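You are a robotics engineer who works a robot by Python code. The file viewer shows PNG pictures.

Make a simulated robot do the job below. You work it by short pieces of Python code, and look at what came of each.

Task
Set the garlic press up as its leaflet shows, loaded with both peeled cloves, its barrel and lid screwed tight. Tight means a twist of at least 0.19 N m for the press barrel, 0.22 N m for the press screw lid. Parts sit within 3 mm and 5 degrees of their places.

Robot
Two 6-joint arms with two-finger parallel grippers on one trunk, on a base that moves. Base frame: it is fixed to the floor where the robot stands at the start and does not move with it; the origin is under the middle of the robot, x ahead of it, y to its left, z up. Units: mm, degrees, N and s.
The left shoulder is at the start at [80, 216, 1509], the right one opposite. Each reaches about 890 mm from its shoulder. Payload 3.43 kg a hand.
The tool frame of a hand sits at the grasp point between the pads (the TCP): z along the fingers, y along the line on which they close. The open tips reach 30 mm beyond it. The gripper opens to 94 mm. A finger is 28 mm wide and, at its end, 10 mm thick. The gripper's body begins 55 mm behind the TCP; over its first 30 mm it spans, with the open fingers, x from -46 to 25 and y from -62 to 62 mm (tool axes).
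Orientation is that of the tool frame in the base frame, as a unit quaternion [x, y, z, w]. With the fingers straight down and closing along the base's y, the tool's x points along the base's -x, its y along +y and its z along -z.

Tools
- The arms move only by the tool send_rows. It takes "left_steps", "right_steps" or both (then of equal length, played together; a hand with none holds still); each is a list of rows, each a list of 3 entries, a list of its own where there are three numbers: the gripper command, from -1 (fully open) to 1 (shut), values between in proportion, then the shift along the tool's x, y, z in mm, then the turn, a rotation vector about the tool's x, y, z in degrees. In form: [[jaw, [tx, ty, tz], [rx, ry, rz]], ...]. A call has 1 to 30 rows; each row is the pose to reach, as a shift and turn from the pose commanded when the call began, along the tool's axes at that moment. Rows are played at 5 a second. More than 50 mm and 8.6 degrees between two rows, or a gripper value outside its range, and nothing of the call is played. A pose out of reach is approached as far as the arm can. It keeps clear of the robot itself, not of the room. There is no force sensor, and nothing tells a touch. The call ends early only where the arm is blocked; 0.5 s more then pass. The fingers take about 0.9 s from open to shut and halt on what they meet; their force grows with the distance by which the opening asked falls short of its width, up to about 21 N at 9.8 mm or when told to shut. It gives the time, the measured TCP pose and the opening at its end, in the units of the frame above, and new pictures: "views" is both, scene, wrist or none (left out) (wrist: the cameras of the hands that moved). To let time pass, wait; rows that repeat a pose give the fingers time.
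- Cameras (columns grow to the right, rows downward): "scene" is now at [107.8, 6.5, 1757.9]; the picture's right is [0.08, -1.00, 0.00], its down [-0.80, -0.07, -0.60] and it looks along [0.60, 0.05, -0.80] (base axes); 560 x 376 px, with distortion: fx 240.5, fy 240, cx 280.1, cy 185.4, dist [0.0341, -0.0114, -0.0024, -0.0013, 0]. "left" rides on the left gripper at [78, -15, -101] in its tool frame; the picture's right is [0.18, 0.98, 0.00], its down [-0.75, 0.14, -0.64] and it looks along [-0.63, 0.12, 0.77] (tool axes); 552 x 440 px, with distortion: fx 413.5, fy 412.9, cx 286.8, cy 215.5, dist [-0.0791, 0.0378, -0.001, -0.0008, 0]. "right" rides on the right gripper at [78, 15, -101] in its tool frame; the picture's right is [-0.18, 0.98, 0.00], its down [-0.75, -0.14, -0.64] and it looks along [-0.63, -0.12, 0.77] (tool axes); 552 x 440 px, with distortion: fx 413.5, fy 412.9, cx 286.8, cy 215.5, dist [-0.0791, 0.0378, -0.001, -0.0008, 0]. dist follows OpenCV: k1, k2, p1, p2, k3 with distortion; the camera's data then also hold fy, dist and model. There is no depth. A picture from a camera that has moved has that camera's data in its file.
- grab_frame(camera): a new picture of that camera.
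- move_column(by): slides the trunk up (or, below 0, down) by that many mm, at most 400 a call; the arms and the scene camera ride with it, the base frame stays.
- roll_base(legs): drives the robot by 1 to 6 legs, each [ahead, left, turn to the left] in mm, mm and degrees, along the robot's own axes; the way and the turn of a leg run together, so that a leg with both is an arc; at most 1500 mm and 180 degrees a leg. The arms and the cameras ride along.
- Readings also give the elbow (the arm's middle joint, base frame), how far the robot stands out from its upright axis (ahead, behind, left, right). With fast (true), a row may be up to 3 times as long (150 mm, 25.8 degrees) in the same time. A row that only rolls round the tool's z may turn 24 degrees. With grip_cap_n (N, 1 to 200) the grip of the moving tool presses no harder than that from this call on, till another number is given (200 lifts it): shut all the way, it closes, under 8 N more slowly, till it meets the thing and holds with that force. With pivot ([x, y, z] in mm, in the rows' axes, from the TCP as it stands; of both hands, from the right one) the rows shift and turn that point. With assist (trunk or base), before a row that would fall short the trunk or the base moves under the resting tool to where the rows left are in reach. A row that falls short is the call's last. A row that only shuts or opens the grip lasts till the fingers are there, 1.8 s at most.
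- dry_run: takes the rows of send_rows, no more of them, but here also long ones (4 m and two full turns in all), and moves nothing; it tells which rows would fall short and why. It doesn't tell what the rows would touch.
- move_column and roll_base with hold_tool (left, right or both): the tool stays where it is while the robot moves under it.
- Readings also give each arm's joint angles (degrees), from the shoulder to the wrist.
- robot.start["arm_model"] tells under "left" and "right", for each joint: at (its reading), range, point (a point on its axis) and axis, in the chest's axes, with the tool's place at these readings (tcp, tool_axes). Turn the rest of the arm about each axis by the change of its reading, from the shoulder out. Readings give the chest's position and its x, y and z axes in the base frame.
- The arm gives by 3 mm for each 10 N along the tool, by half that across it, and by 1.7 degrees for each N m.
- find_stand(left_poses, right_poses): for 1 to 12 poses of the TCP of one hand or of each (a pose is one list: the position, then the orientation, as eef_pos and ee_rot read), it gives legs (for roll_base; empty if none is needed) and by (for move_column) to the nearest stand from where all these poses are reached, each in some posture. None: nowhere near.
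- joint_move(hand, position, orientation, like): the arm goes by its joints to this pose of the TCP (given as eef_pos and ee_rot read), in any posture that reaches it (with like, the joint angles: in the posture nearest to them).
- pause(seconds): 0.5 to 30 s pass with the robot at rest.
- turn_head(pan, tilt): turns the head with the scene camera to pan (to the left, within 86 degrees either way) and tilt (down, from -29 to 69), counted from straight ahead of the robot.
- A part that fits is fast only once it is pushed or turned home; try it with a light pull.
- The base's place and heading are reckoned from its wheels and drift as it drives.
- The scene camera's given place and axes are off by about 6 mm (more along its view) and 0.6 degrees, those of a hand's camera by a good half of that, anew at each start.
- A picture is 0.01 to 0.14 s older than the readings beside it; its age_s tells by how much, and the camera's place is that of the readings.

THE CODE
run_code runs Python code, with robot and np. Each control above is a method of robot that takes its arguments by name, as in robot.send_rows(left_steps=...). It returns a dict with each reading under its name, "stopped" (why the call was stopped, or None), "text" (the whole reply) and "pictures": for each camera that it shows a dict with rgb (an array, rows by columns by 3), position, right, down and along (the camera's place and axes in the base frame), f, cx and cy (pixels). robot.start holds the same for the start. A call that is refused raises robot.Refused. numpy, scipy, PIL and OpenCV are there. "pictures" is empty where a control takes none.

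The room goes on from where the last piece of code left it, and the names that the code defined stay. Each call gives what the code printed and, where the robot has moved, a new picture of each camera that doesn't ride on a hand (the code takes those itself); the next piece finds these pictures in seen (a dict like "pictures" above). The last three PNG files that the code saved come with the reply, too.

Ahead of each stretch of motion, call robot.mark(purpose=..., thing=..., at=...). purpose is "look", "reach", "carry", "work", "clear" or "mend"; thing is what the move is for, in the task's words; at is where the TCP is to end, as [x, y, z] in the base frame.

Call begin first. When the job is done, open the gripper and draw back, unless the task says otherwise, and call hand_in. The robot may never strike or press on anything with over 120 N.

Request:
begin()

```text
The code runs in /workdir/runs/start0.
time_s: 0.0
left_eef_pos: [572.1, 283.4, 1055.3]
left_ee_rot: [0.0, 1.0, 0.0, 0.0]
left_finger_gap: 94.2
left_joint angles: [7.8, 24.4, 0.0, 84.2, 0.0, -108.6, -7.8]
left_elbow: [261.9, 240.9, 1191.6]
right_eef_pos: [496.7, -174.8, 1055.0]
right_ee_rot: [-0.001, 1.0, 0.0, 0.0]
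right_finger_gap: 94.2
right_joint angles: [-5.6, 12.4, 0.0, 102.0, 0.0, -114.4, 5.6]
right_elbow: [194.2, -202.4, 1162.3]
trunk travel left (down, up): [-840.0, 0.0]
robot x, y, heading: [1.1, -1.1, -0.1]
stands out: [618.0, 332.0, 345.0, 304.0]
chest position: [0.2, -0.1, 1509.1]
chest axes: [[1.0, 0.0, -0.0002], [0.0, 1.0, 0.0], [0.0002, 0.0, 1.0]]
head pan, tilt: [4.8, 53.1]
at 0 s; pictures: scene
```

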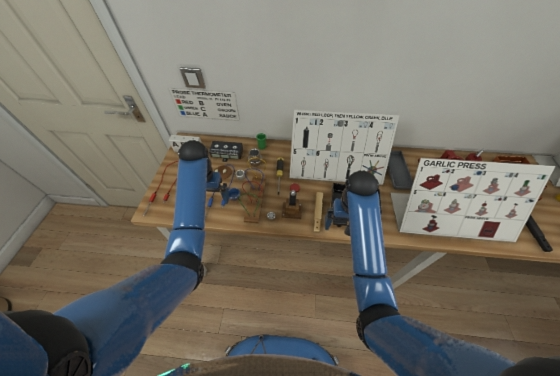

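```python
from PIL import Image
import cv2, json
print(robot.start.keys())
for k,v in robot.start.items():
    if k not in('pictures',): print(k, v)
def save(p,name,s=2,box=None):
    im=p['rgb'] if isinstance(p,dict) else p
    im=Image.fromarray(im)
    if box: im=im.crop(box)
    im=im.resize((int(im.width*s),int(im.height*s)),Image.LANCZOS)
    im.save(name)
sc=robot.grab_frame(camera='scene')
print(sc.keys(), sc['pictures']['scene'].keys())
S0=sc['pictures']['scene']
save(S0,'s.png',4,(120,80,560,280))
L0=robot.grab_frame(camera='left')['pictures']['left']; R0=robot.grab_frame(camera='right')['pictures']['right']
save(L0,'l.png');save(R0,'r.png')
print({k:v for k,v in R0.items() if k!='rgb'})
```

```text
dict_keys(['stopped', 'text', 'time_s', 'left_eef_pos', 'left_ee_rot', 'left_finger_gap', 'left_joint angles', 'left_elbow', 'right_eef_pos', 'right_ee_rot', 'right_finger_gap', 'right_joint angles', 'right_elbow', 'trunk travel left (down, up)', 'robot x, y, heading', 'stands out', 'chest position', 'chest axes', 'head pan, tilt', 'pictures', 'arm_model'])
stopped None
text time_s: 0.0
left_eef_pos: [572.1, 283.4, 1055.3]
left_ee_rot: [0.0, 1.0, 0.0, 0.0]
left_finger_gap: 94.2
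left_joint angles: [7.8, 24.4, 0.0, 84.2, 0.0, -108.6, -7.8]
left_elbow: [261.9, 240.9, 1191.6]
right_eef_pos: [496.7, -174.8, 1055.0]
right_ee_rot: [-0.001, 1.0, 0.0, 0.0]
right_finger_gap: 94.2
right_joint angles: [-5.6, 12.4, 0.0, 102.0, 0.0, -114.4, 5.6]
right_elbow: [194.2, -202.4, 1162.3]
trunk travel left (down, up): [-840.0, 0.0]
robot x, y, heading: [1.1, -1.1, -0.1]
stands out: [618.0, 332.0, 345.0, 304.0]
chest position: [0.2, -0.1, 1509.1]
chest axes: [[1.0, 0.0, -0.0002], [0.0, 1.0, 0.0], [0.0002, 0.0, 1.0]]
head pan, tilt: [4.8, 53.1]
time_s 0.0
left_eef_pos [572.1, 283.4, 1055.3]
left_ee_rot [0.0, 1.0, 0.0, 0.0]
left_finger_gap 94.2
left_joint angles [7.8, 24.4, 0.0, 84.2, 0.0, -108.6, -7.8]
left_elbow [261.9, 240.9, 1191.6]
right_eef_pos [496.7, -174.8, 1055.0]
right_ee_rot [-0.001, 1.0, 0.0, 0.0]
right_finger_gap 94.2
right_joint angles [-5.6, 12.4, 0.0, 102.0, 0.0, -114.4, 5.6]
right_elbow [194.2, -202.4, 1162.3]
trunk travel left (down, up) [-840.0, 0.0]
robot x, y, heading [1.1, -1.1, -0.1]
stands out [618.0, 332.0, 345.0, 304.0]
chest position [0.2, -0.1, 1509.1]
chest axes [[1.0, 0.0, -0.0002], [0.0, 1.0, 0.0], [0.0002, 0.0, 1.0]]
head pan, tilt [4.8, 53.1]
arm_model {'left': {'at': [7.77, 24.44, 0.0, 84.18, 0.0, -108.61, -7.77], 'range': [[-107.0, 107.0], [-66.0, 124.0], [0.0, 0.0], [2.0, 147.0], [-164.0, 164.0], [-115.0, 115.0], [-172.0, 172.0]], 'point': [[79.6, 215.6, 102.1], [79.6, 215.6, 0.2], [124.2, 221.7, -98.7], [261.7, 240.4, -314.4], [368.8, 255.1, -317.0], [571.5, 282.7, -248.0], [571.5, 282.7, -318.0]], 'axis': [[-0.0002, 0.0, 1.0], [0.1352, -0.9908, 0.0], [0.0, 0.0, 0.0], [0.1352, -0.9908, 0.0], [-0.9389, -0.1281, -0.3194], [0.1352, -0.9908, 0.0], [-0.0003, -0.0001, 1.0]], 'slides': [False, False, False, False, False, False, False], 'tcp':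 [571.6, 282.7, -453.0], 'tool_axes': [[-1.0, 0.0, -0.0003], [0.0, 1.0, 0.0001], [0.0003, 0.0001, -1.0]]}, 'right': {'at': [-5.6, 12.43, 0.0, 101.99, 0.0, -114.42, 5.6], 'range': [[-107.0, 107.0], [-66.0, 124.0], [0.0, 0.0], [2.0, 147.0], [-164.0, 164.0], [-115.0, 115.0], [-172.0, 172.0]], 'point': [[79.6, -215.7, 102.1], [79.6, -215.7, 0.2], [103.0, -213.4, -106.0], [193.3, -204.5, -345.7], [300.6, -194.0, -337.4], [496.3, -174.8, -248.0], [496.3, -174.8, -318.0]], 'axis': [[0.0002, 0.0, -1.0], [0.0975, -0.9952, 0.0], [0.0, 0.0, 0.0], [0.0975, -0.9952, 0.0], [0.9061, 0.0888, 0.4137], [0.0975, -0.9952, 0.0], [0.0004, 0.0, -1.0]], 'slides': [False, False, False, False, False, False, False], 'tcp': [496.4, -174.8, -453.0], 'tool_axes': [[-1.0, 0.0001, -0.0004], [0.0001, 1.0, 0.0], [0.0004, 0.0, -1.0]]}}
dict_keys(['stopped', 'text', 'taken', 'pictures']) dict_keys(['position', 'right', 'down', 'along', 'f', 'cx', 'cy', 'fy', 'dist', 'model', 'age_s', 'rgb'])
{'position': array([ 420.3, -160. , 1155. ]), 'right': array([ 1.827e-01,  9.832e-01, -1.000e-04]), 'down': array([ 0.7547, -0.1402,  0.641 ]), 'along': array([ 0.6302, -0.1172, -0.7676]), 'f': 413.5, 'cx': 286.8, 'cy': 215.5, 'fy': 412.9, 'dist': array([-0.0791,  0.0378, -0.001 , -0.0008,  0.    ]), 'model': 'radial', 'age_s': 0.119}
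at 0 s; pictures: s.png, l.png, r.png
```

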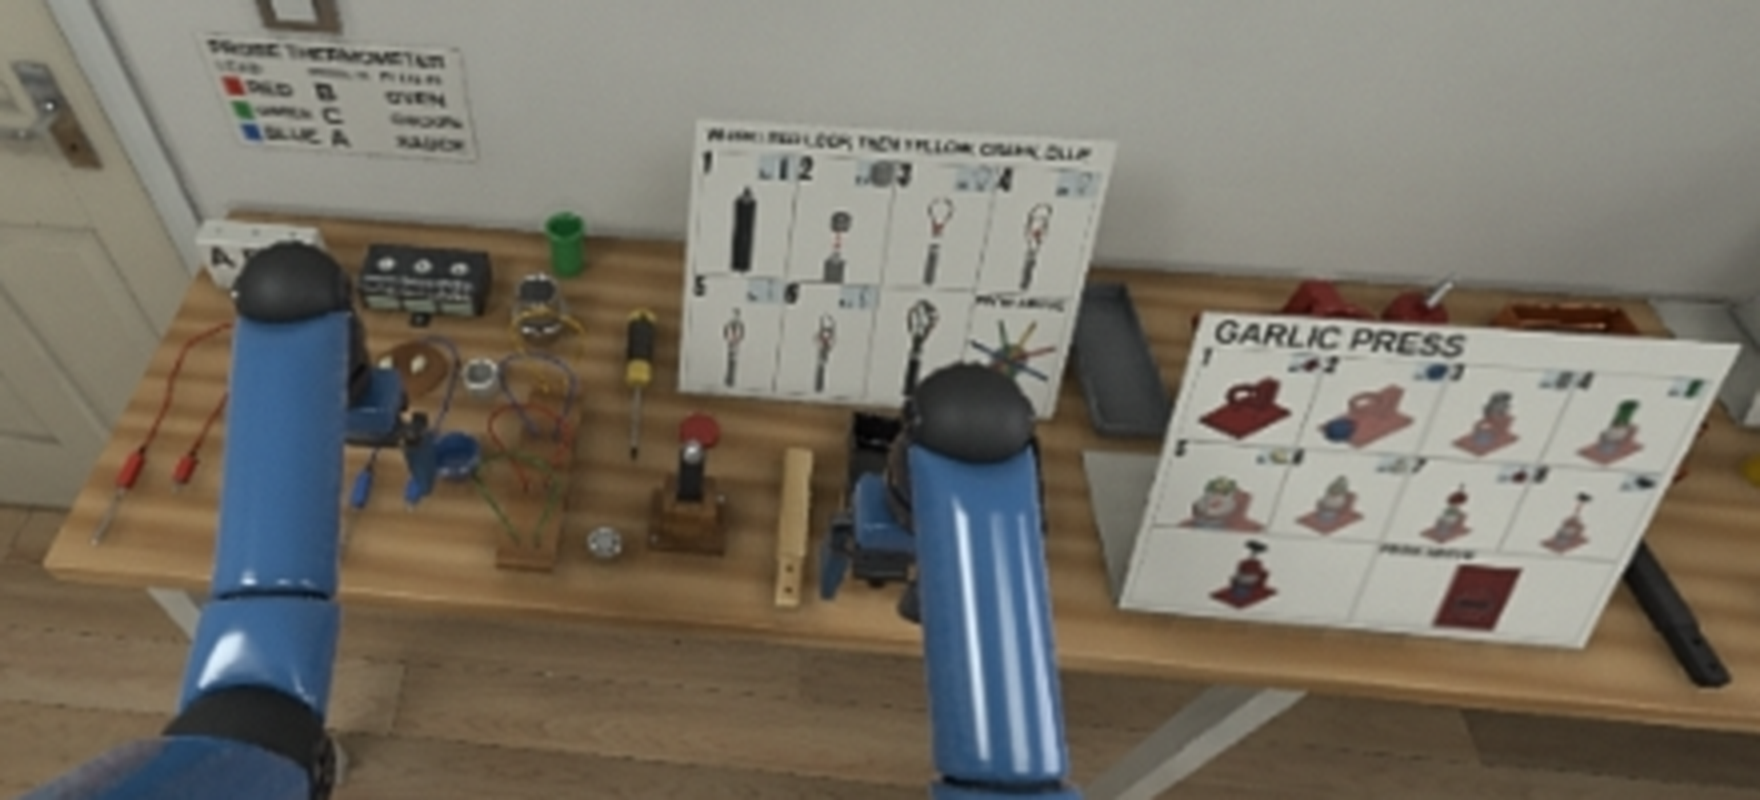

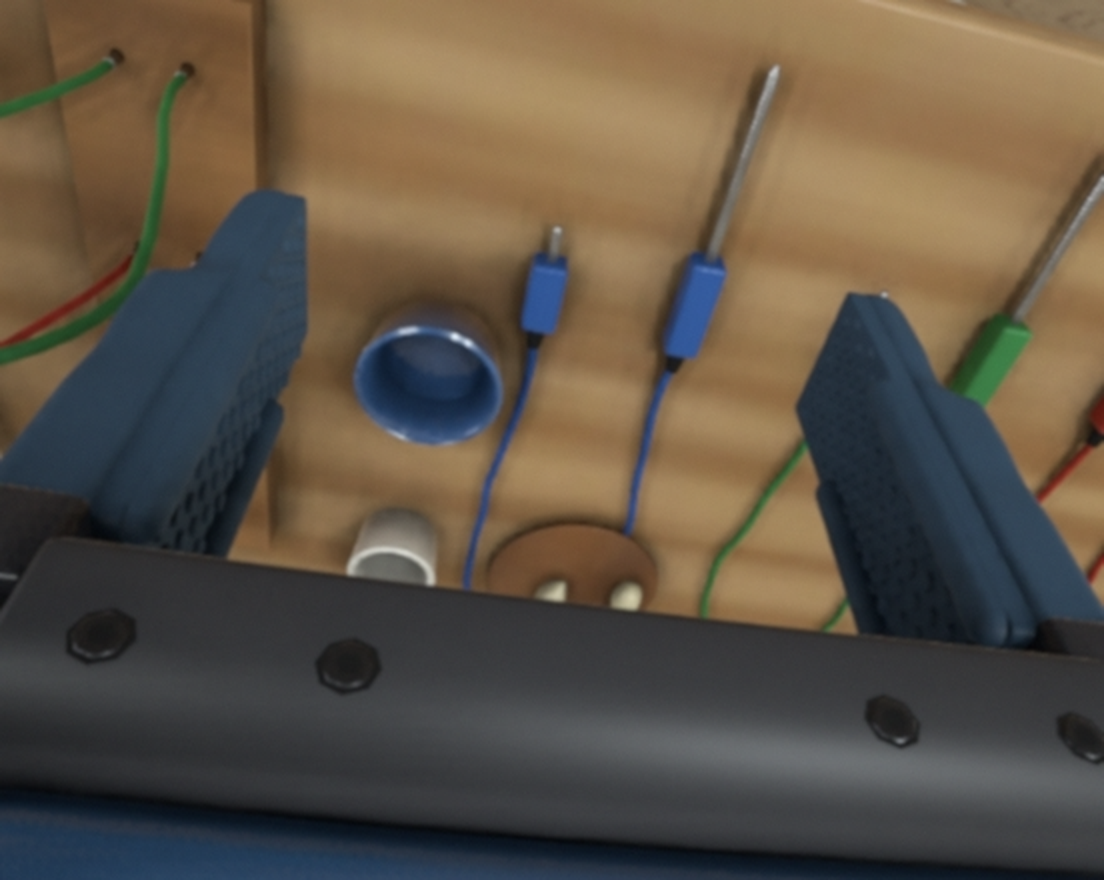

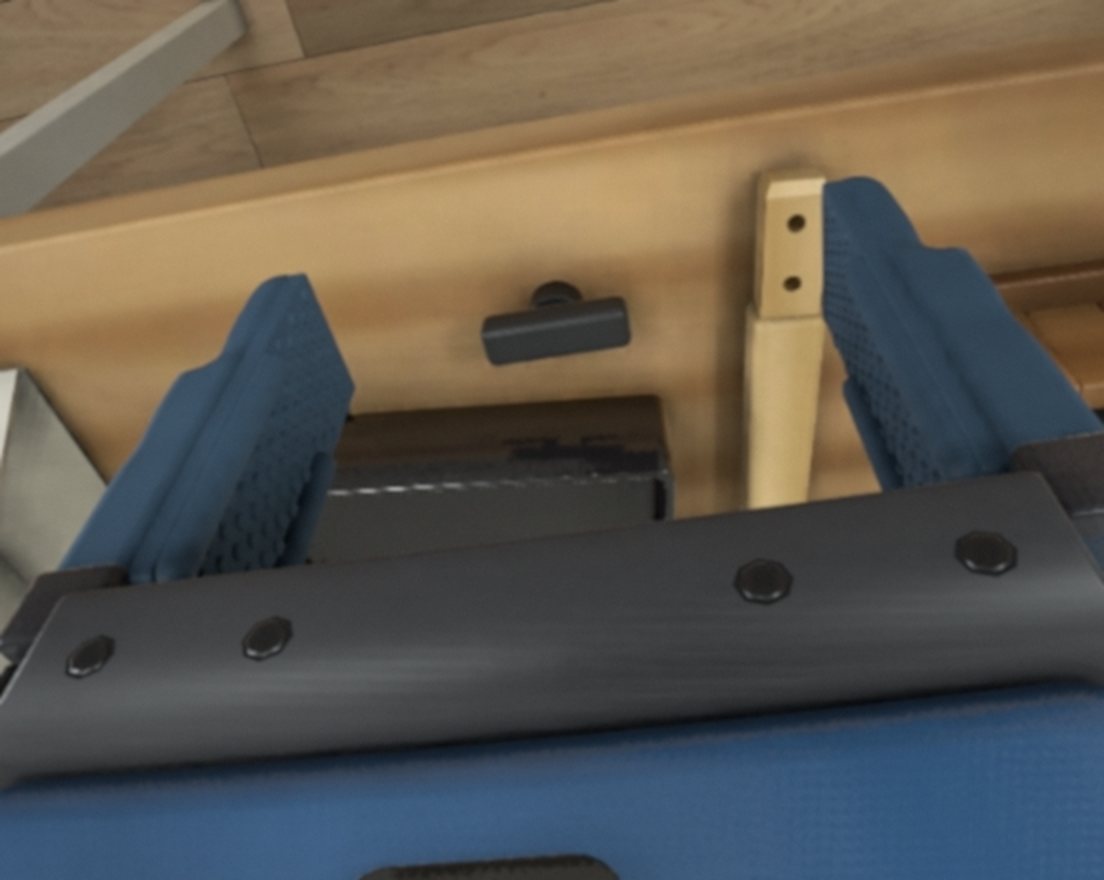

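```python
save(S0,'a.png',10,(390,145,560,250))
save(S0,'b.png',9,(130,125,320,240))
print({k:v for k,v in S0.items() if k!='rgb'})
```

```text
{'position': array([ 107.8,    6.5, 1757.9]), 'right': array([ 0.0833, -0.9965,  0.    ]), 'down': array([-0.7966, -0.0666, -0.6008]), 'along': array([ 0.5987,  0.0501, -0.7994]), 'f': 240.5, 'cx': 280.1, 'cy': 185.4, 'fy': 240.0, 'dist': array([ 0.0341, -0.0114, -0.0024, -0.0013,  0.    ]), 'model': 'radial', 'age_s': 0.112}
at 0 s; pictures: a.png, b.png
```

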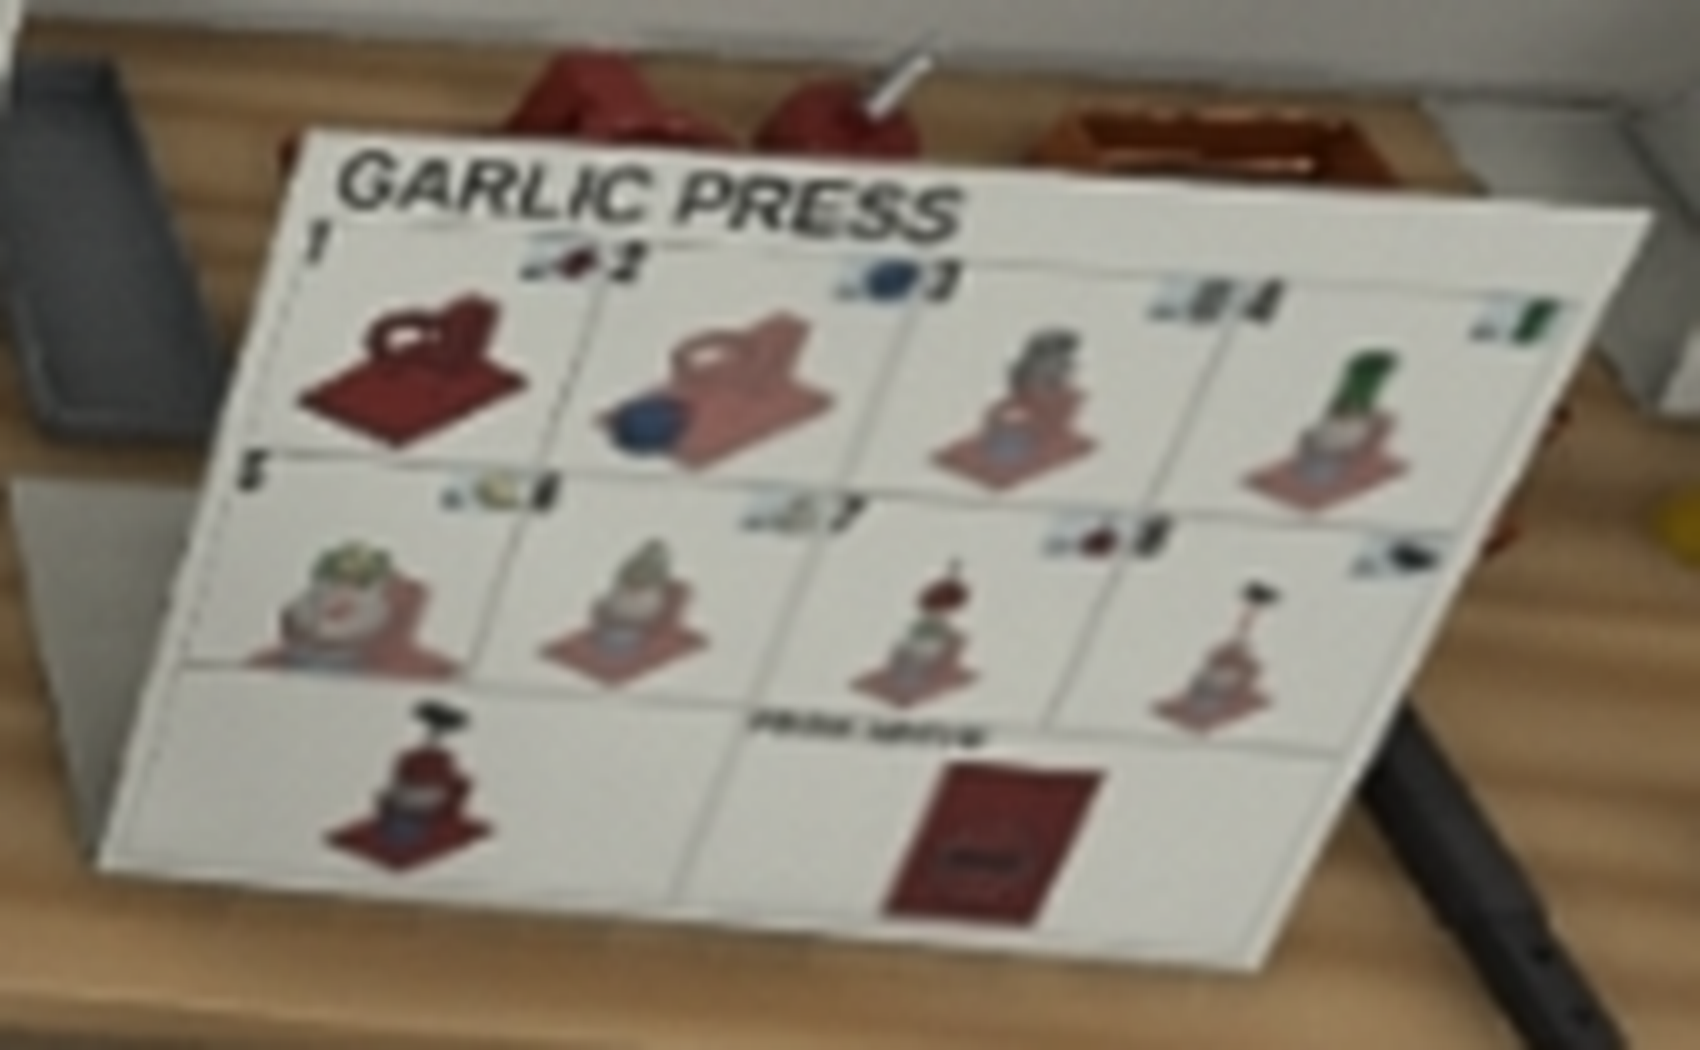

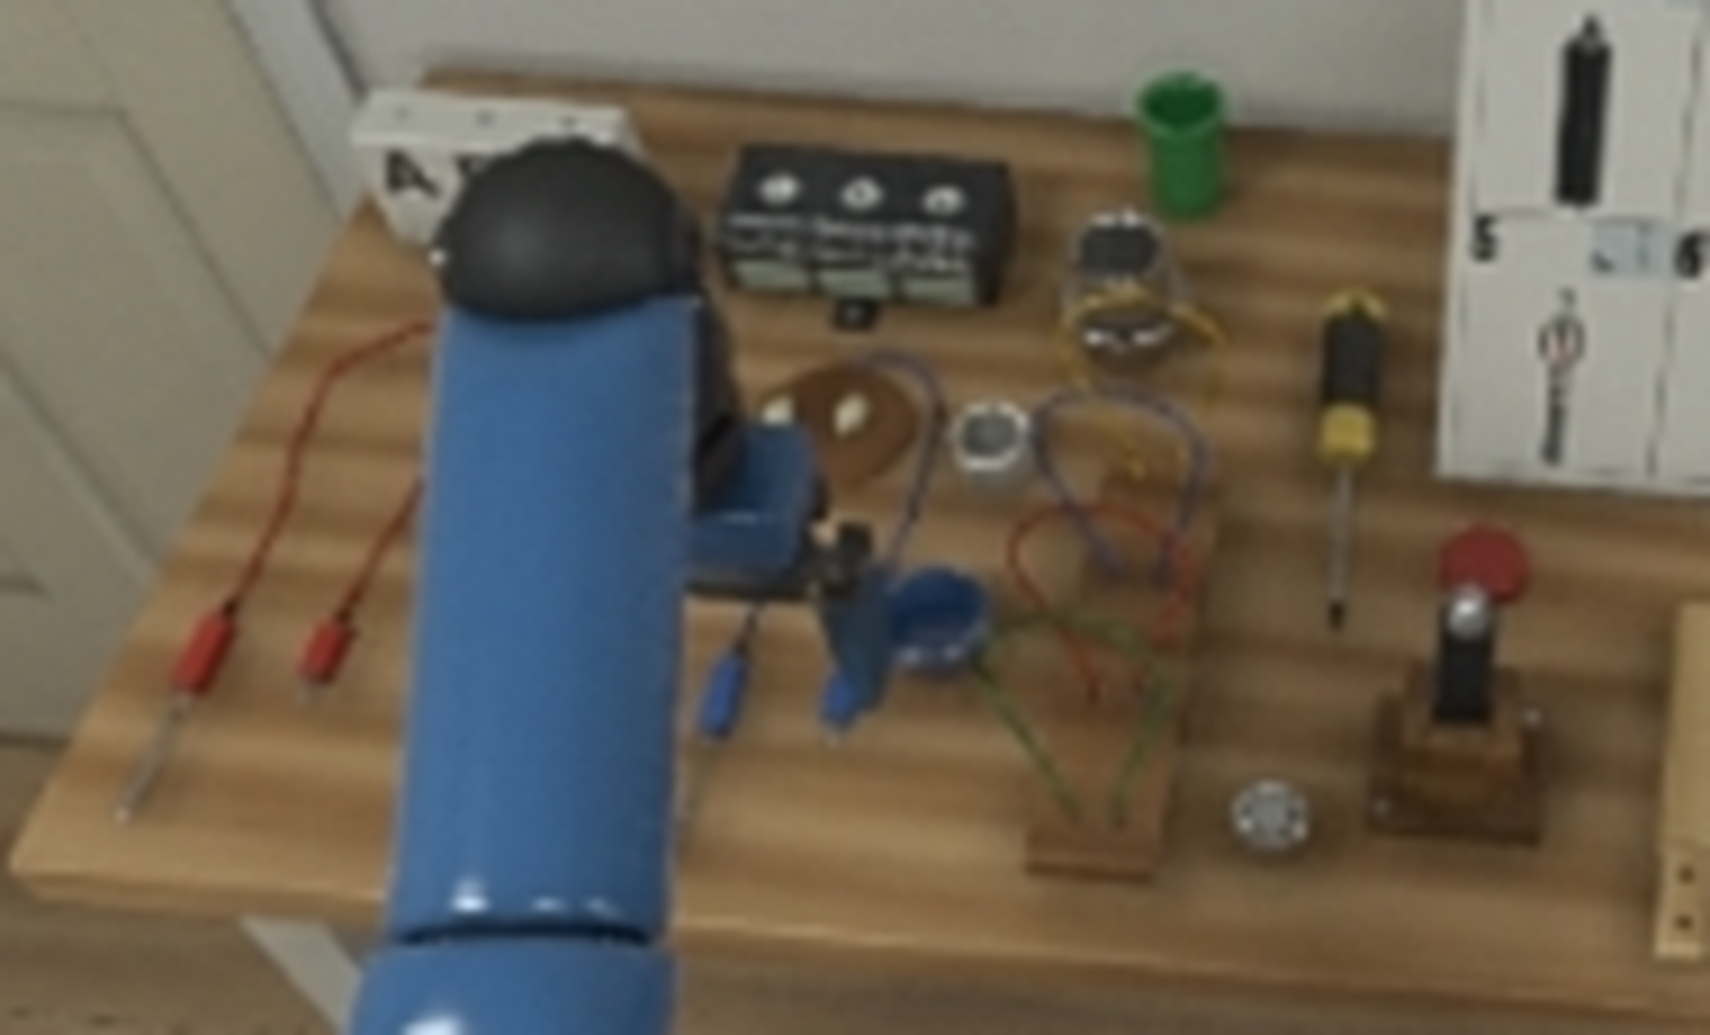

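```python
from scipy.spatial.transform import Rotation as Rot
np.set_printoptions(precision=1,suppress=True,linewidth=160)
def K(p): return np.array([[p['f'],0,p['cx']],[0,p['fy'],p['cy']],[0,0,1.]])
def Rc(p):
    M=np.array([p['right'],p['down'],p['along']],float).T
    u,s,vt=np.linalg.svd(M); return u@vt
def ray(p,u,v):
    x=cv2.undistortPointsIter(np.array([[[u,v]]],float),K(p),np.array(p['dist'],float),None,None,(3,50,1e-9))[0,0]
    d=Rc(p)@np.array([x[0],x[1],1]); return np.array(p['position'],float),d/np.linalg.norm(d)
def onz(p,u,v,z):
    o,d=ray(p,u,v); return o+d*(z-o[2])/d[2]
def proj(p,P):
    P=np.atleast_2d(np.array(P,float)); c=(P-np.array(p['position']))@Rc(p)
    uv,_=cv2.projectPoints(c,np.zeros(3),np.zeros(3),K(p),np.array(p['dist'],float)); return uv[:,0]
def tri(*obs):
    A=np.zeros((3,3));b=np.zeros(3);rs=[]
    for p,u,v in obs:
        o,d=ray(p,u,v);M=np.eye(3)-np.outer(d,d);A+=M;b+=M@o;rs.append((o,M))
    X=np.linalg.solve(A,b); return X,[round(float(np.linalg.norm(M@(X-o))),1) for o,M in rs]
def b2(x,y): return (130+x/9-.5,125+y/9-.5)
print('stick',tri((S0,*b2(1687,875)),(R0,395.5,141.5)),tri((S0,*b2(1687,920)),(R0,397.5,111)))
print('blue plug tip',tri((S0,*b2(833,742)),(L0,278,114)))
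print('bowl rim ctr',tri((S0,*b2(932,612)),(L0,214,191)))
print('green hole',tri((S0,*b2(1078,812)),(L0,93,34.5)),tri((S0,*b2(1115,820)),(L0,58,28)))
```

```text
stick (array([ 596.3, -105.6,  870. ]), [0.9, 0.9]) (array([ 568.1, -104.7,  877. ]), [2.2, 2.2])
blue plug tip (array([610.1, 286. , 916.6]), [2.0, 2.0])
bowl rim ctr (array([671.5, 251.5, 930.6]), [1.8, 1.8])
green hole (array([585.1, 171.4, 909. ]), [0.0, 0.0]) (array([582.3, 153.5, 911.8]), [1.4, 1.4])
at 0 s; pictures: none, as the robot has not moved
```

```python
for z in (840,860,880,900,920):
    print(z,'R',[onz(R0,u/2,v/2,z)[:2] for u,v in[(5,250),(550,150),(1100,64)]],'L',[onz(L0,u/2,v/2,z)[:2] for u,v in[(880,3),(1100,66)]],'S',[onz(S0,120+u/4,80+v/4,z)[:2] for u,v in[(50,562),(700,612),(1750,714)]])
```

```text
840 R [array([ 534.4, -430.2]), array([ 537.1, -191. ]), array([540. ,  16.9])] L [array([541.6, 388.4]), array([545. , 478.9])] S [array([555.4, 673.1]), array([553.3, -18.4]), array([  531.6, -1020.9])]
860 R [array([ 527.2, -413.1]), array([ 529.7, -189.1]), array([532.4,   5.7])] L [array([538.7, 380.9]), array([541.9, 465.6])] S [array([545.7, 658.6]), array([543.6, -17.8]), array([ 522.4, -998.5])]
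880 R [array([ 519.9, -395.9]), array([ 522.3, -187.1]), array([524.8,  -5.6])] L [array([535.8, 373.3]), array([538.8, 452.4])] S [array([535.9, 644.1]), array([533.9, -17.3]), array([ 513.1, -976.1])]
900 R [array([ 512.7, -378.8]), array([ 514.9, -185.1]), array([517.2, -16.8])] L [array([532.9, 365.8]), array([535.8, 439.1])] S [array([526.2, 629.6]), array([524.2, -16.8]), array([ 503.9, -953.8])]
920 R [array([ 505.4, -361.6]), array([ 507.4, -183.2]), array([509.6, -28. ])] L [array([530.1, 358.2]), array([532.7, 425.8])] S [array([516.4, 615. ]), array([514.5, -16.2]), array([ 494.7, -931.4])]
at 0 s; pictures: none, as the robot has not moved
```

```python
ZT=850
def s4(x,y): return (120+x/4-.5,80+y/4-.5)
for n,(x,y,z) in dict(bowl=(455,460,870),plate=(410,368,853),piston=(480,380,865),barrel=(540,322,860),basket=(568,268,850),leafBL=(1120,605,850),leafBR=(1585,647,850),whBL=(680,390,850),whBR=(1052,418,850),backL=(232,212,850),backM=(1100,268,850),backR=(1650,300,850),tray=(1120,430,850),stand=(1318,290,950),lid=(1415,305,880)).items():
    print(n,onz(S0,*s4(x,y),z))
print('T',onz(R0,278,165,880))
robot.mark(purpose='look',thing='garlic press leaflet and stand',at=[496.7,-174.8,1055])
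r=robot.turn_head(pan=-35,tilt=48)
S1=r['pictures']['scene']
save(S1,'a.png',3)
save(S1,'b.png',8,(200,90,420,240))
```

```text
bowl [704.2 267.1 870. ]
plate [846.8 354.2 853. ]
piston [825.6 262.  865. ]
barrel [930.1 205.4 860. ]
basket [1040.   184.5  850. ]
leafBL [ 595.  -445.6  850. ]
leafBR [ 587.1 -888.7  850. ]
whBL [842.4  22.2 850. ]
whBR [ 835.7 -417.8  850. ]
backL [1108.8  665.9  850. ]
backM [1096.7 -523.1  850. ]
backR [ 1087.7 -1201.6   850. ]
tray [ 824.1 -493.2  850. ]
stand [ 969.1 -705.4  950. ]
lid [1025.7 -875.6  880. ]
T [ 593.8 -199.3  880. ]
at 1 s; pictures: scene, a.png, b.png
```

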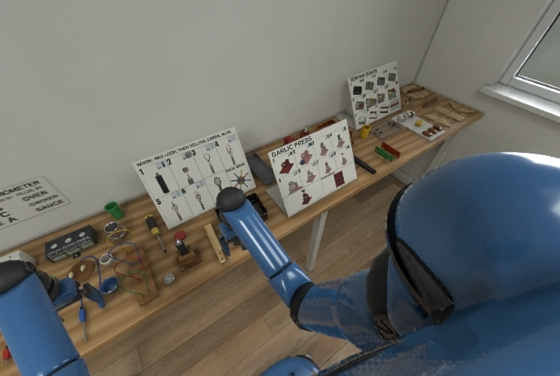

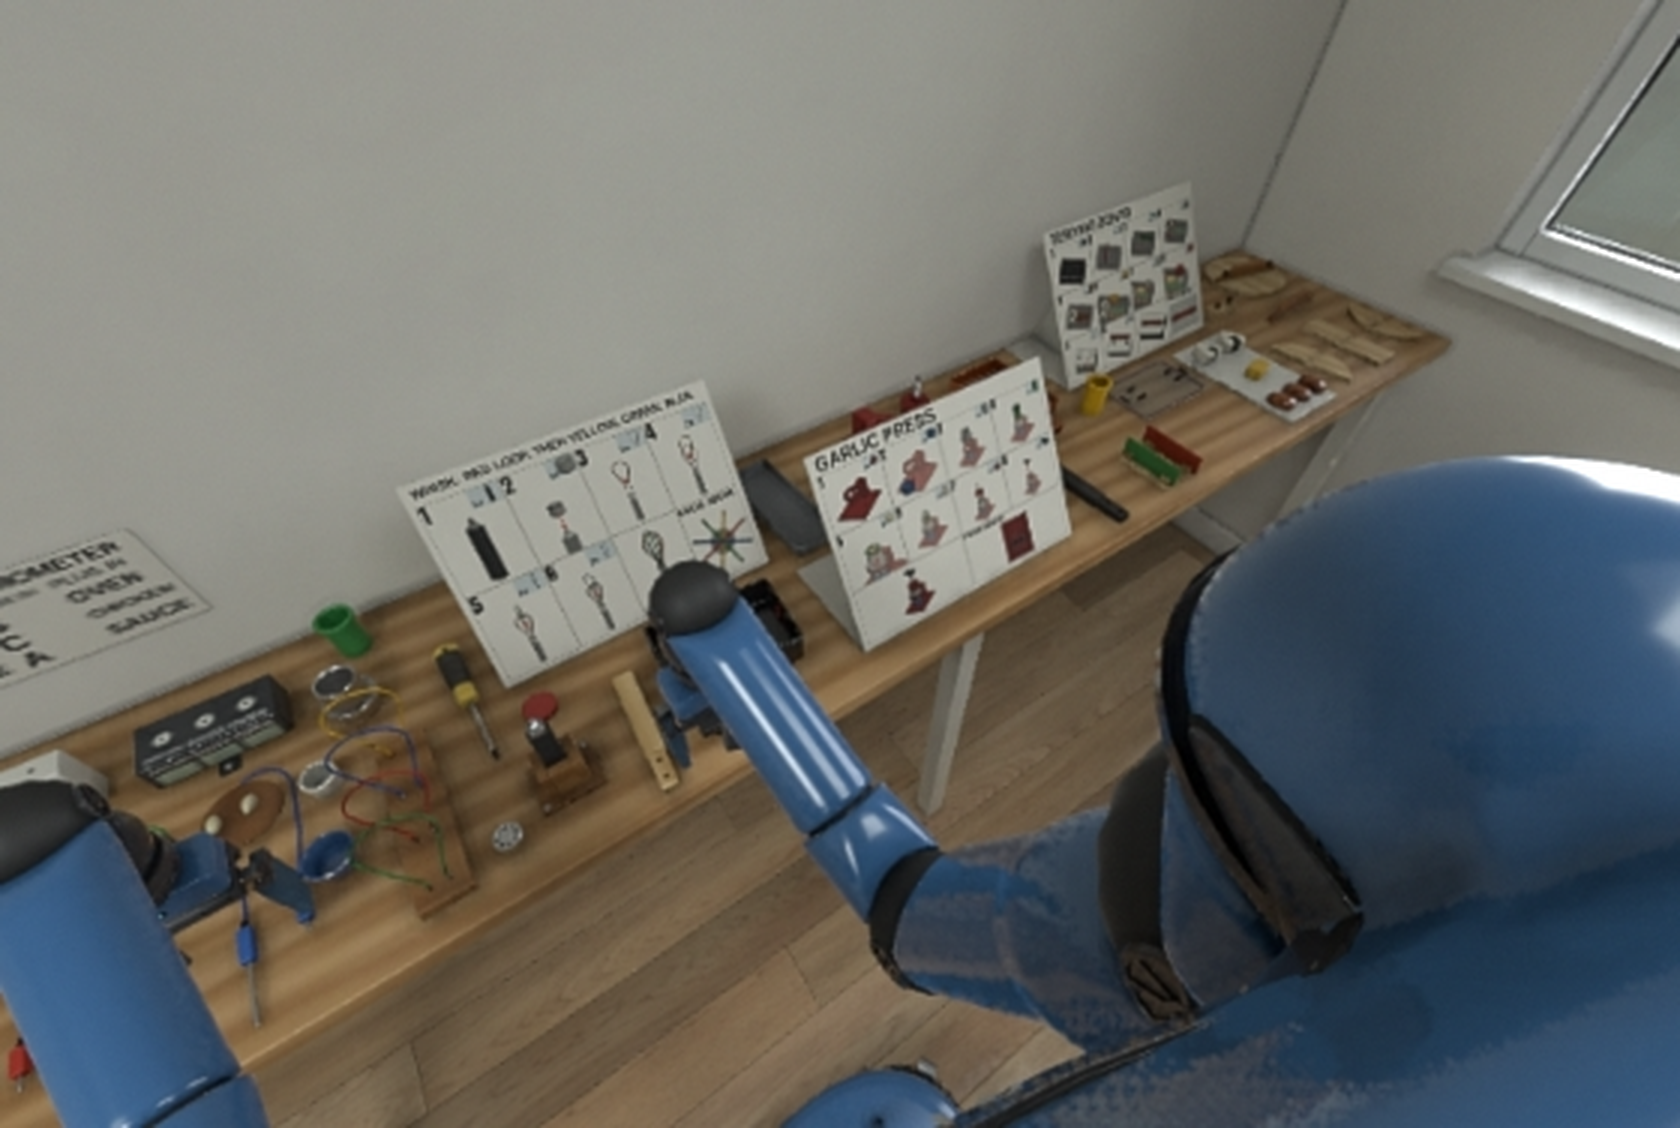

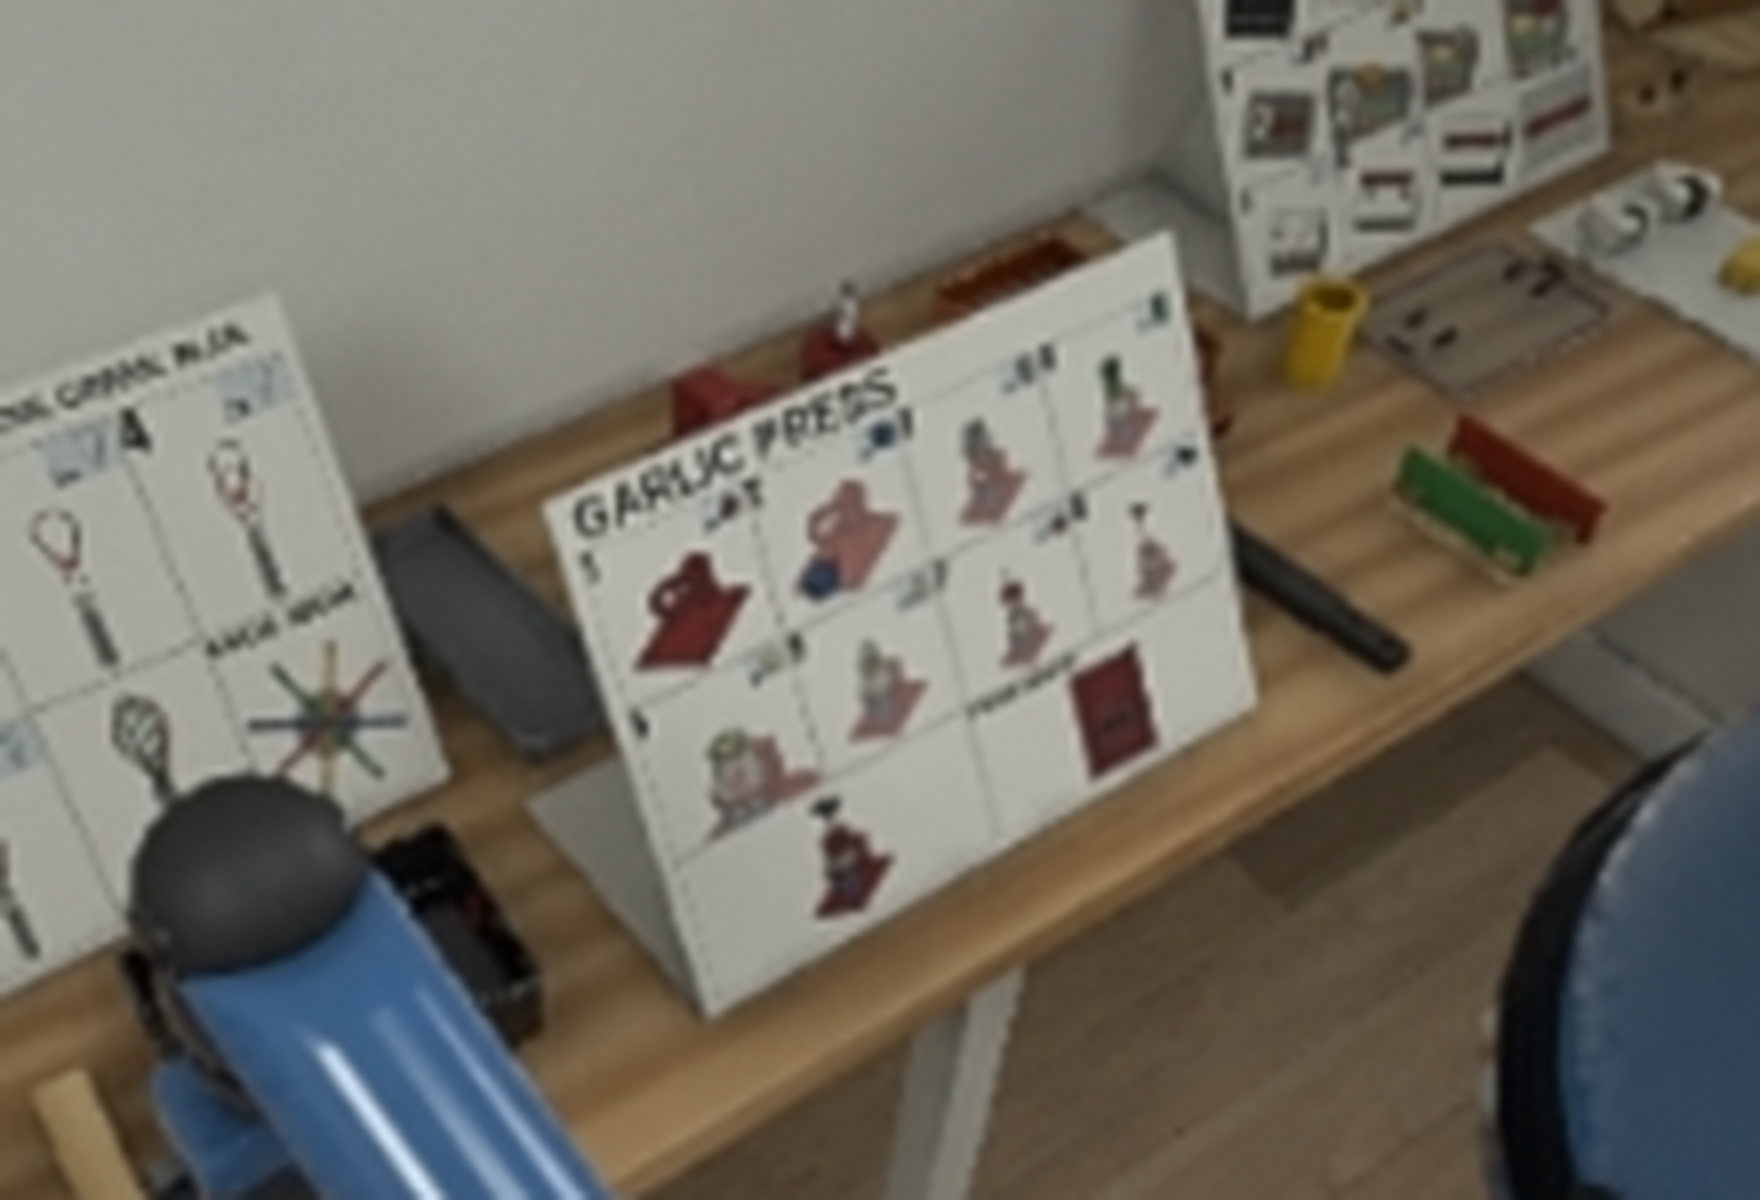

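```python
def ony(p,u,v,y):
    o,d=ray(p,u,v); return o+d*(y-o[1])/d[1]
def onx(p,u,v,x):
    o,d=ray(p,u,v); return o+d*(x-o[0])/d[0]
def f8(x,y): return (200+x/8-.5,90+y/8-.5)
BL=onz(S1,*f8(710,1017),850);BR=onz(S1,*f8(1256,705),850)
print('leaf',BL,BR,'TL',ony(S1,*f8(543,503),BL[1]),'TR',ony(S1,*f8(1168,232),BR[1]),'foot',onz(S1,*f8(528,805),850))
W=onz(S1,*f8(450,775),850);print('whisk',W,ony(S1,*f8(275,293),W[1]))
print('leg foot',onz(S1,930/3,812/3,0),'leg2',onz(S1,1285/3,515/3,0), 'legL',onx(S0,*s4(170,590),600))
print('base front',[onz(S0,280,336,z) for z in (100,300,500)],[onz(S0,225,355,z) for z in (100,300,500)])
print('stand col',[onz(S1,*f8(700,372),z) for z in (920,950,980)])
print('lid',[onz(S1,*f8(835,350),z) for z in (880,900)],[onz(S1,*f8(848,290),z) for z in (920,950,980)])
print('plate corner',onz(S0,390+29-.5,145+15.5-.5,855))
print('edge',[onz(S1,x/3,y/3,850) for x,y in [(240,1075),(840,730),(1450,342),(1245,252),(800,455)]])
```

```text
leaf [ 593.5 -438.8  850. ] [ 588.  -879.2  850. ] TL [ 749.6 -438.8 1124.1] TR [ 745.5 -879.2 1122.3] foot [ 788.8 -440.   850. ]
whisk [ 838.5 -413.   850. ] [ 991.1 -413.  1124.4]
leg foot [ 568.  -648.1    0. ] leg2 [  679.9 -2315.6     0. ] legL [600.  618.7 701.6]
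base front [array([252.3,  18.5, 100. ]), array([234.9,  17. , 300. ]), array([217.5,  15.6, 500. ])] [array([138.8, 316.9, 100. ]), array([135.1, 279.5, 300. ]), array([131.3, 242. , 500. ])]
stand col [array([1014. , -735.5,  920. ]), array([ 981.5, -711.1,  950. ]), array([ 949. , -686.7,  980. ])]
lid [array([1020.5, -869.2,  880. ]), array([ 999.7, -850.6,  900. ])] [array([1032.4, -887.4,  920. ]), array([ 999.2, -857.6,  950. ]), array([ 966.1, -827.8,  980. ])]
plate corner [1001.2 -620.4  855. ]
edge [array([536. , 391.6, 850. ]), array([ 504.1, -330.4,  850. ]), array([  514.5, -2024.9,   850. ]), array([ 1050.7, -2039.2,   850. ]), array([1035.8, -606.3,  850. ])]
at 1 s; pictures: none, as the robot has not moved
```

```python
from scipy.optimize import least_squares
from scipy.spatial.transform import Slerp
from scipy.interpolate import PchipInterpolator
AM=robot.start['arm_model']
ST={}; CMD={}; JAW={'left':-1.,'right':-1.}
def upd(r,reset=()):
    for k,v in r.items():
        if k not in('pictures','text'): ST[k]=v
    for h in reset: CMD[h]=meas(h)
def meas(h): return np.array(ST[h+'_eef_pos'],float),Rot.from_quat(ST[h+'_ee_rot'])
upd(robot.start); upd(r,('left','right'))
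def fk(h,q,chest=None):
    m=AM[h]; R=np.eye(3); t=np.zeros(3); pts=[]
    for i in range(7):
        p=np.array(m['point'][i]); a=np.array(m['axis'][i],float); pts.append(R@p+t)
        if np.linalg.norm(a)<.5: continue
        Ri=Rot.from_rotvec(a/np.linalg.norm(a)*np.radians(q[i]-m['at'][i])).as_matrix()
        t=t+R@(p-Ri@p); R=R@Ri
    c,C=chest if chest is not None else (np.array(ST['chest position']),np.array(ST['chest axes']).T)
    T=np.array(m['tool_axes']).T
    return C@(R@np.array(m['tcp'])+t)+c, Rot.from_matrix(C@R@T), [C@p+c for p in pts]
def ik(h,P,R,q0=None,chest=None):
    q0=np.array(ST[h+'_joint angles'] if q0 is None else q0,float); idx=[0,1,3,4,5,6]
    rg=np.array(AM[h]['range'])[idx]
    def f(x):
        q=np.zeros(7);q[idx]=x;p,r,_=fk(h,q,chest); return np.r_[p-P,(r*R.inv()).as_rotvec()*300]
    s=least_squares(f,np.clip(q0[idx],rg[:,0]+.01,rg[:,1]-.01),bounds=(rg[:,0],rg[:,1]))
    q=np.zeros(7);q[idx]=s.x; return q,float(np.linalg.norm(s.fun))
def chestat(x,y,z=1509,yaw=0): return np.array([x,y,z],float),Rot.from_euler('z',yaw,degrees=True).as_matrix()
RD=Rot.from_quat([0,1,0,0])
def ori(yaw=0,tilt=0,roll=0):
    # yaw: heading of the lean (0 = ahead), tilt: fingers lean from straight down toward that heading, roll about the tool z
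    return Rot.from_euler('z',yaw,degrees=True)*Rot.from_euler('y',-tilt,degrees=True)*RD*Rot.from_euler('z',roll,degrees=True)
CAMT={}
for h,p in(('left',L0),('right',R0)):
    P,R=np.array(robot.start[h+'_eef_pos']),Rot.from_quat(robot.start[h+'_ee_rot'])
    CAMT[h]=(R.inv().apply(p['position']-P),R.inv().as_matrix()@Rc(p)); print(h,CAMT[h][0],np.round(CAMT[h][1],3).tolist())
def vcam(h,P,R):
    M=R.as_matrix()@CAMT[h][1]; d=dict(L0); d.update(position=P+R.apply(CAMT[h][0]),right=M[:,0],down=M[:,1],along=M[:,2]); return d
leaf=[[590,-440,850],[590,-882,850],[748,-440,1123],[748,-882,1123],[669,-661,986]]
for P,R in [([400,-590,1160],ori(-10,25)),([420,-600,1130],ori(0,30)),([400,-620,1130],ori(0,35))]:
    P=np.array(P,float); print(ik('right',P,R)); print(proj(vcam('right',P,R),leaf).tolist())
print(ori(0,30).apply([0,0,1]))
```

```text
left [  75.9  -14.3 -101. ] [[0.184, -0.754, -0.63], [0.983, 0.141, 0.118], [-0.001, -0.641, 0.767]]
right [  76.4   15.  -100. ] [[-0.185, -0.754, -0.63], [0.983, -0.142, -0.118], [0.0, -0.641, 0.768]]
(array([  56.8,   19.5,    0. ,  108.4,   19. , -109.2,  -37.6]), 3.1392080707473825e-13)
[[474.3377036365256, -37.46592786445103], [97.08537387233633, 95.35882670291105], [541.0775314161094, 278.88105170261366], [160.97234756406993, 337.9642320505516], [295.43682831555907, 176.10088350198782]]
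(array([  58.3,   19.9,    0. ,  100. ,   25.7, -101.8,  -48.8]), 3.0799215415224413e-13)
[[460.37728355010756, -38.931369415563864], [20.708919321308144, 53.0160677428546], [490.17508811856527, 289.0564583938037], [91.06250073720346, 334.9002020117444], [253.02561808769545, 168.75665463902624]]
(array([ 63.4,  19.4,   0. ,  99. ,  31.3, -99.4, -52.9]), 1.0855900903008631e-11)
[[479.68560927909346, -60.122617668774694], [36.33449991819333, 33.96677387030178], [496.8489367615076, 261.83913048611794], [116.32519583852923, 308.80236173793423], [271.9029799324325, 148.78632662154533]]
[ 0.5  0.  -0.9]
at 1 s; pictures: none, as the robot has not moved
```

```python
def rows_for(h,wps,vmax=45.,wmax=7.5,n=None,ease=True,start=None):
    """wps: list of (P,R,jaw); a smooth path from the commanded pose, as absolute poses"""
    P0,R0_=start or CMD[h]
    Ps=[P0]+[np.array(w[0],float) for w in wps]; Rs=[R0_]+[w[1] for w in wps]; Js=[JAW[h]]+[w[2] for w in wps]
    d=[]
    for i in range(len(wps)):
        rv=np.degrees((Rs[i].inv()*Rs[i+1]).as_rotvec()); v=wps[i][3] if len(wps[i])>3 else vmax
        w=20. if np.linalg.norm(rv[:2])<.02 else wmax
        d.append(max(np.linalg.norm(Ps[i+1]-Ps[i])/v,np.linalg.norm(rv)/w,1e-2))
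    s=np.r_[0,np.cumsum(d)]
    if len(wps)>1:
        fp=PchipInterpolator(s,np.array(Ps))
    else: fp=lambda t:Ps[0]+(Ps[1]-Ps[0])*t/s[-1]
    sl=Slerp(s,Rot.concatenate(Rs))
    N=n or max(1,int(np.ceil(s[-1]))+(1 if ease and s[-1]>1.5 else 0))
    while True:
        w=np.ones(N)
        if ease and N>=3: w[0]=w[-1]=.55
        t=np.clip(np.cumsum(w)/w.sum()*s[-1],0,s[-1])
        out=[(np.array(fp(x)),sl(x),float(np.interp(x,s,Js))) for x in t]
        ok=True;pp,pr=P0,R0_
        for P,R,j in out:
            rv=np.degrees((pr.inv()*R).as_rotvec())
            if np.linalg.norm(P-pp)>49.5 or np.linalg.norm(rv)>(23.5 if np.linalg.norm(rv[:2])<.02 else 8.5): ok=False
            pp,pr=P,R
        if ok or n: return out
        N+=1
def rel(h,poses):
    P0,R0_=CMD[h]
    return [[float(np.clip(j,-1,1)),[float(x) for x in R0_.inv().apply(P-P0)],[float(x) for x in np.degrees((R0_.inv()*R).as_rotvec())]] for P,R,j in poses]
def report(hs=('left','right')):
    for h in hs:
        P,R=meas(h);Pc,Rq=CMD[h]
        print(h,'at',P,'err',P-Pc,'rot err',np.degrees((R*Rq.inv()).as_rotvec()),'gap',ST[h+'_finger_gap'],'q',np.array(ST[h+'_joint angles']))
    print('base',ST['robot x, y, heading'],'chest',ST['chest position'],'t',ST['time_s'])
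def play(paths,quiet=False,**kw):
    N=max(len(v) for v in paths.values()); paths={h:v+[v[-1]]*(N-len(v)) for h,v in paths.items()}
    nch=int(np.ceil(N/30)); sz=int(np.ceil(N/nch))
    for a in range(0,N,sz):
        r=robot.send_rows(**{h+'_steps':rel(h,v[a:a+sz]) for h,v in paths.items()},**kw)
        upd(r)
        for h,v in paths.items():
            P,R,j=v[a:a+sz][-1]; CMD[h]=(np.array(P),R); JAW[h]=j
        if r['stopped']:
            print('STOPPED',r['stopped']); report(paths.keys())
            for h in paths: CMD[h]=meas(h)
            return r
    if not quiet: report(paths.keys())
    return r
def go(h,wps,vmax=45.,wmax=7.5,**kw): return play({h:rows_for(h,wps,vmax,wmax)},**kw)
def go2(wl,wr,vmax=45.,wmax=7.5,**kw):
    n=max(len(rows_for('left',wl,vmax,wmax)),len(rows_for('right',wr,vmax,wmax)))
    return play({'left':rows_for('left',wl,vmax,wmax,n=n),'right':rows_for('right',wr,vmax,wmax,n=n)},**kw)
def grab(c): return robot.grab_frame(camera=c)['pictures'][c]
def mark(p,t,at): robot.mark(purpose=p,thing=t,at=[float(x) for x in at])
def check(h,path,chest=None,q0=None,show=False):
    q=q0;worst=0;qs=[]
    for P,R,j in path:
        q,e=ik(h,P,R,q,chest);worst=max(worst,e);qs.append(q)
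        if show: print(P,q,round(e,1),fk(h,q,chest)[2][3])
    qs=np.array(qs);print(h,len(path),'rows, worst',round(worst,1),'qmin',qs.min(0),'qmax',qs.max(0));return qs
R=ori(0,25,-10.6);P=np.array([335,-655,1270.])-R.apply(CAMT['right'][0])
print(P,proj(vcam('right',P,R),leaf).tolist())
path=rows_for('right',[([450,-400,1130],ori(0,12,-5),-1),(P,R,-1)])
qs=check('right',path)
print(robot.dry_run(right_steps=rel('right',path))['text'])
```

```text
[ 447.8 -655.6 1212.3] [[495.9379943285759, -49.208710956410755], [65.56160404562542, -49.130063940125865], [486.9789563691422, 254.63631588601322], [75.86926012370193, 254.81208755756444], [281.10917556698615, 103.56609061688862]]
right 13 rows, worst 12.0 qmin [  -2.8    6.5    0.    90.1   -0.1 -115.   -57.1] qmax [  57.4   36.3    0.   118.2   22.4 -110.8    2.1]
right hand would fall short: row 2, 3, 4, 5, 6, 7, 8, 9, 10 (row 2: joint 5 at its end (1 is at the shoulder); short by 22.0 mm and 1.0 degrees; another posture of the arm reaches the last pose; with assist the robot looks for a place from which the rows are in reach)
at 1 s; pictures: scene
```

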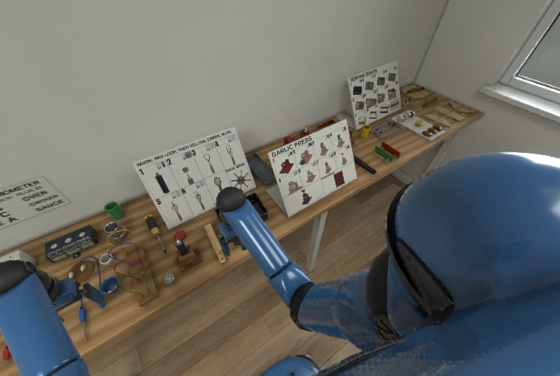

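```python
R=ori(0,24,-10.6);P=np.array([425,-655,1180.])
print(proj(vcam('right',P,R),leaf).tolist())
path=rows_for('right',[([485,-400,1085],ori(0,14,-5),-1),(P,R,-1)])
qs=check('right',path)
d=robot.dry_run(right_steps=rel('right',path))['text'];print(d)
if 'short' not in d:
    mark('look','garlic press leaflet',P)
    play({'right':path}); R1=grab('right')
    Image.fromarray(R1['rgb'][::-1,::-1]).crop((0,130,552,440)).resize((1656,930),Image.LANCZOS).save('a.png')
```

```text
[[490.9989579489596, -1.7417849653381836], [69.77176595779324, -1.5420304259639295], [483.6581091906812, 294.7674444235963], [78.19536051320969, 294.91182774906054], [280.6171160142293, 147.57174590560948]]
right 13 rows, worst 0.0 qmin [  -2.5    9.4    0.    90.9   -0.1 -113.4  -60. ] qmax [  59.2   32.5    0.   108.8   21.7 -106.7    1.8]
every row is in reach
right at [ 423.2 -654.1 1181.3] err [-1.8  0.9  1.3] rot err [-0.   0.1 -0.3] gap 94.2 q [  59.3   32.4    0.    91.5   21.7 -109.7  -59.8]
base [1.1, -1.1, -0.1] chest [0.2, 0.1, 1509.1] t 4.6
at 5 s; pictures: scene, a.png
```

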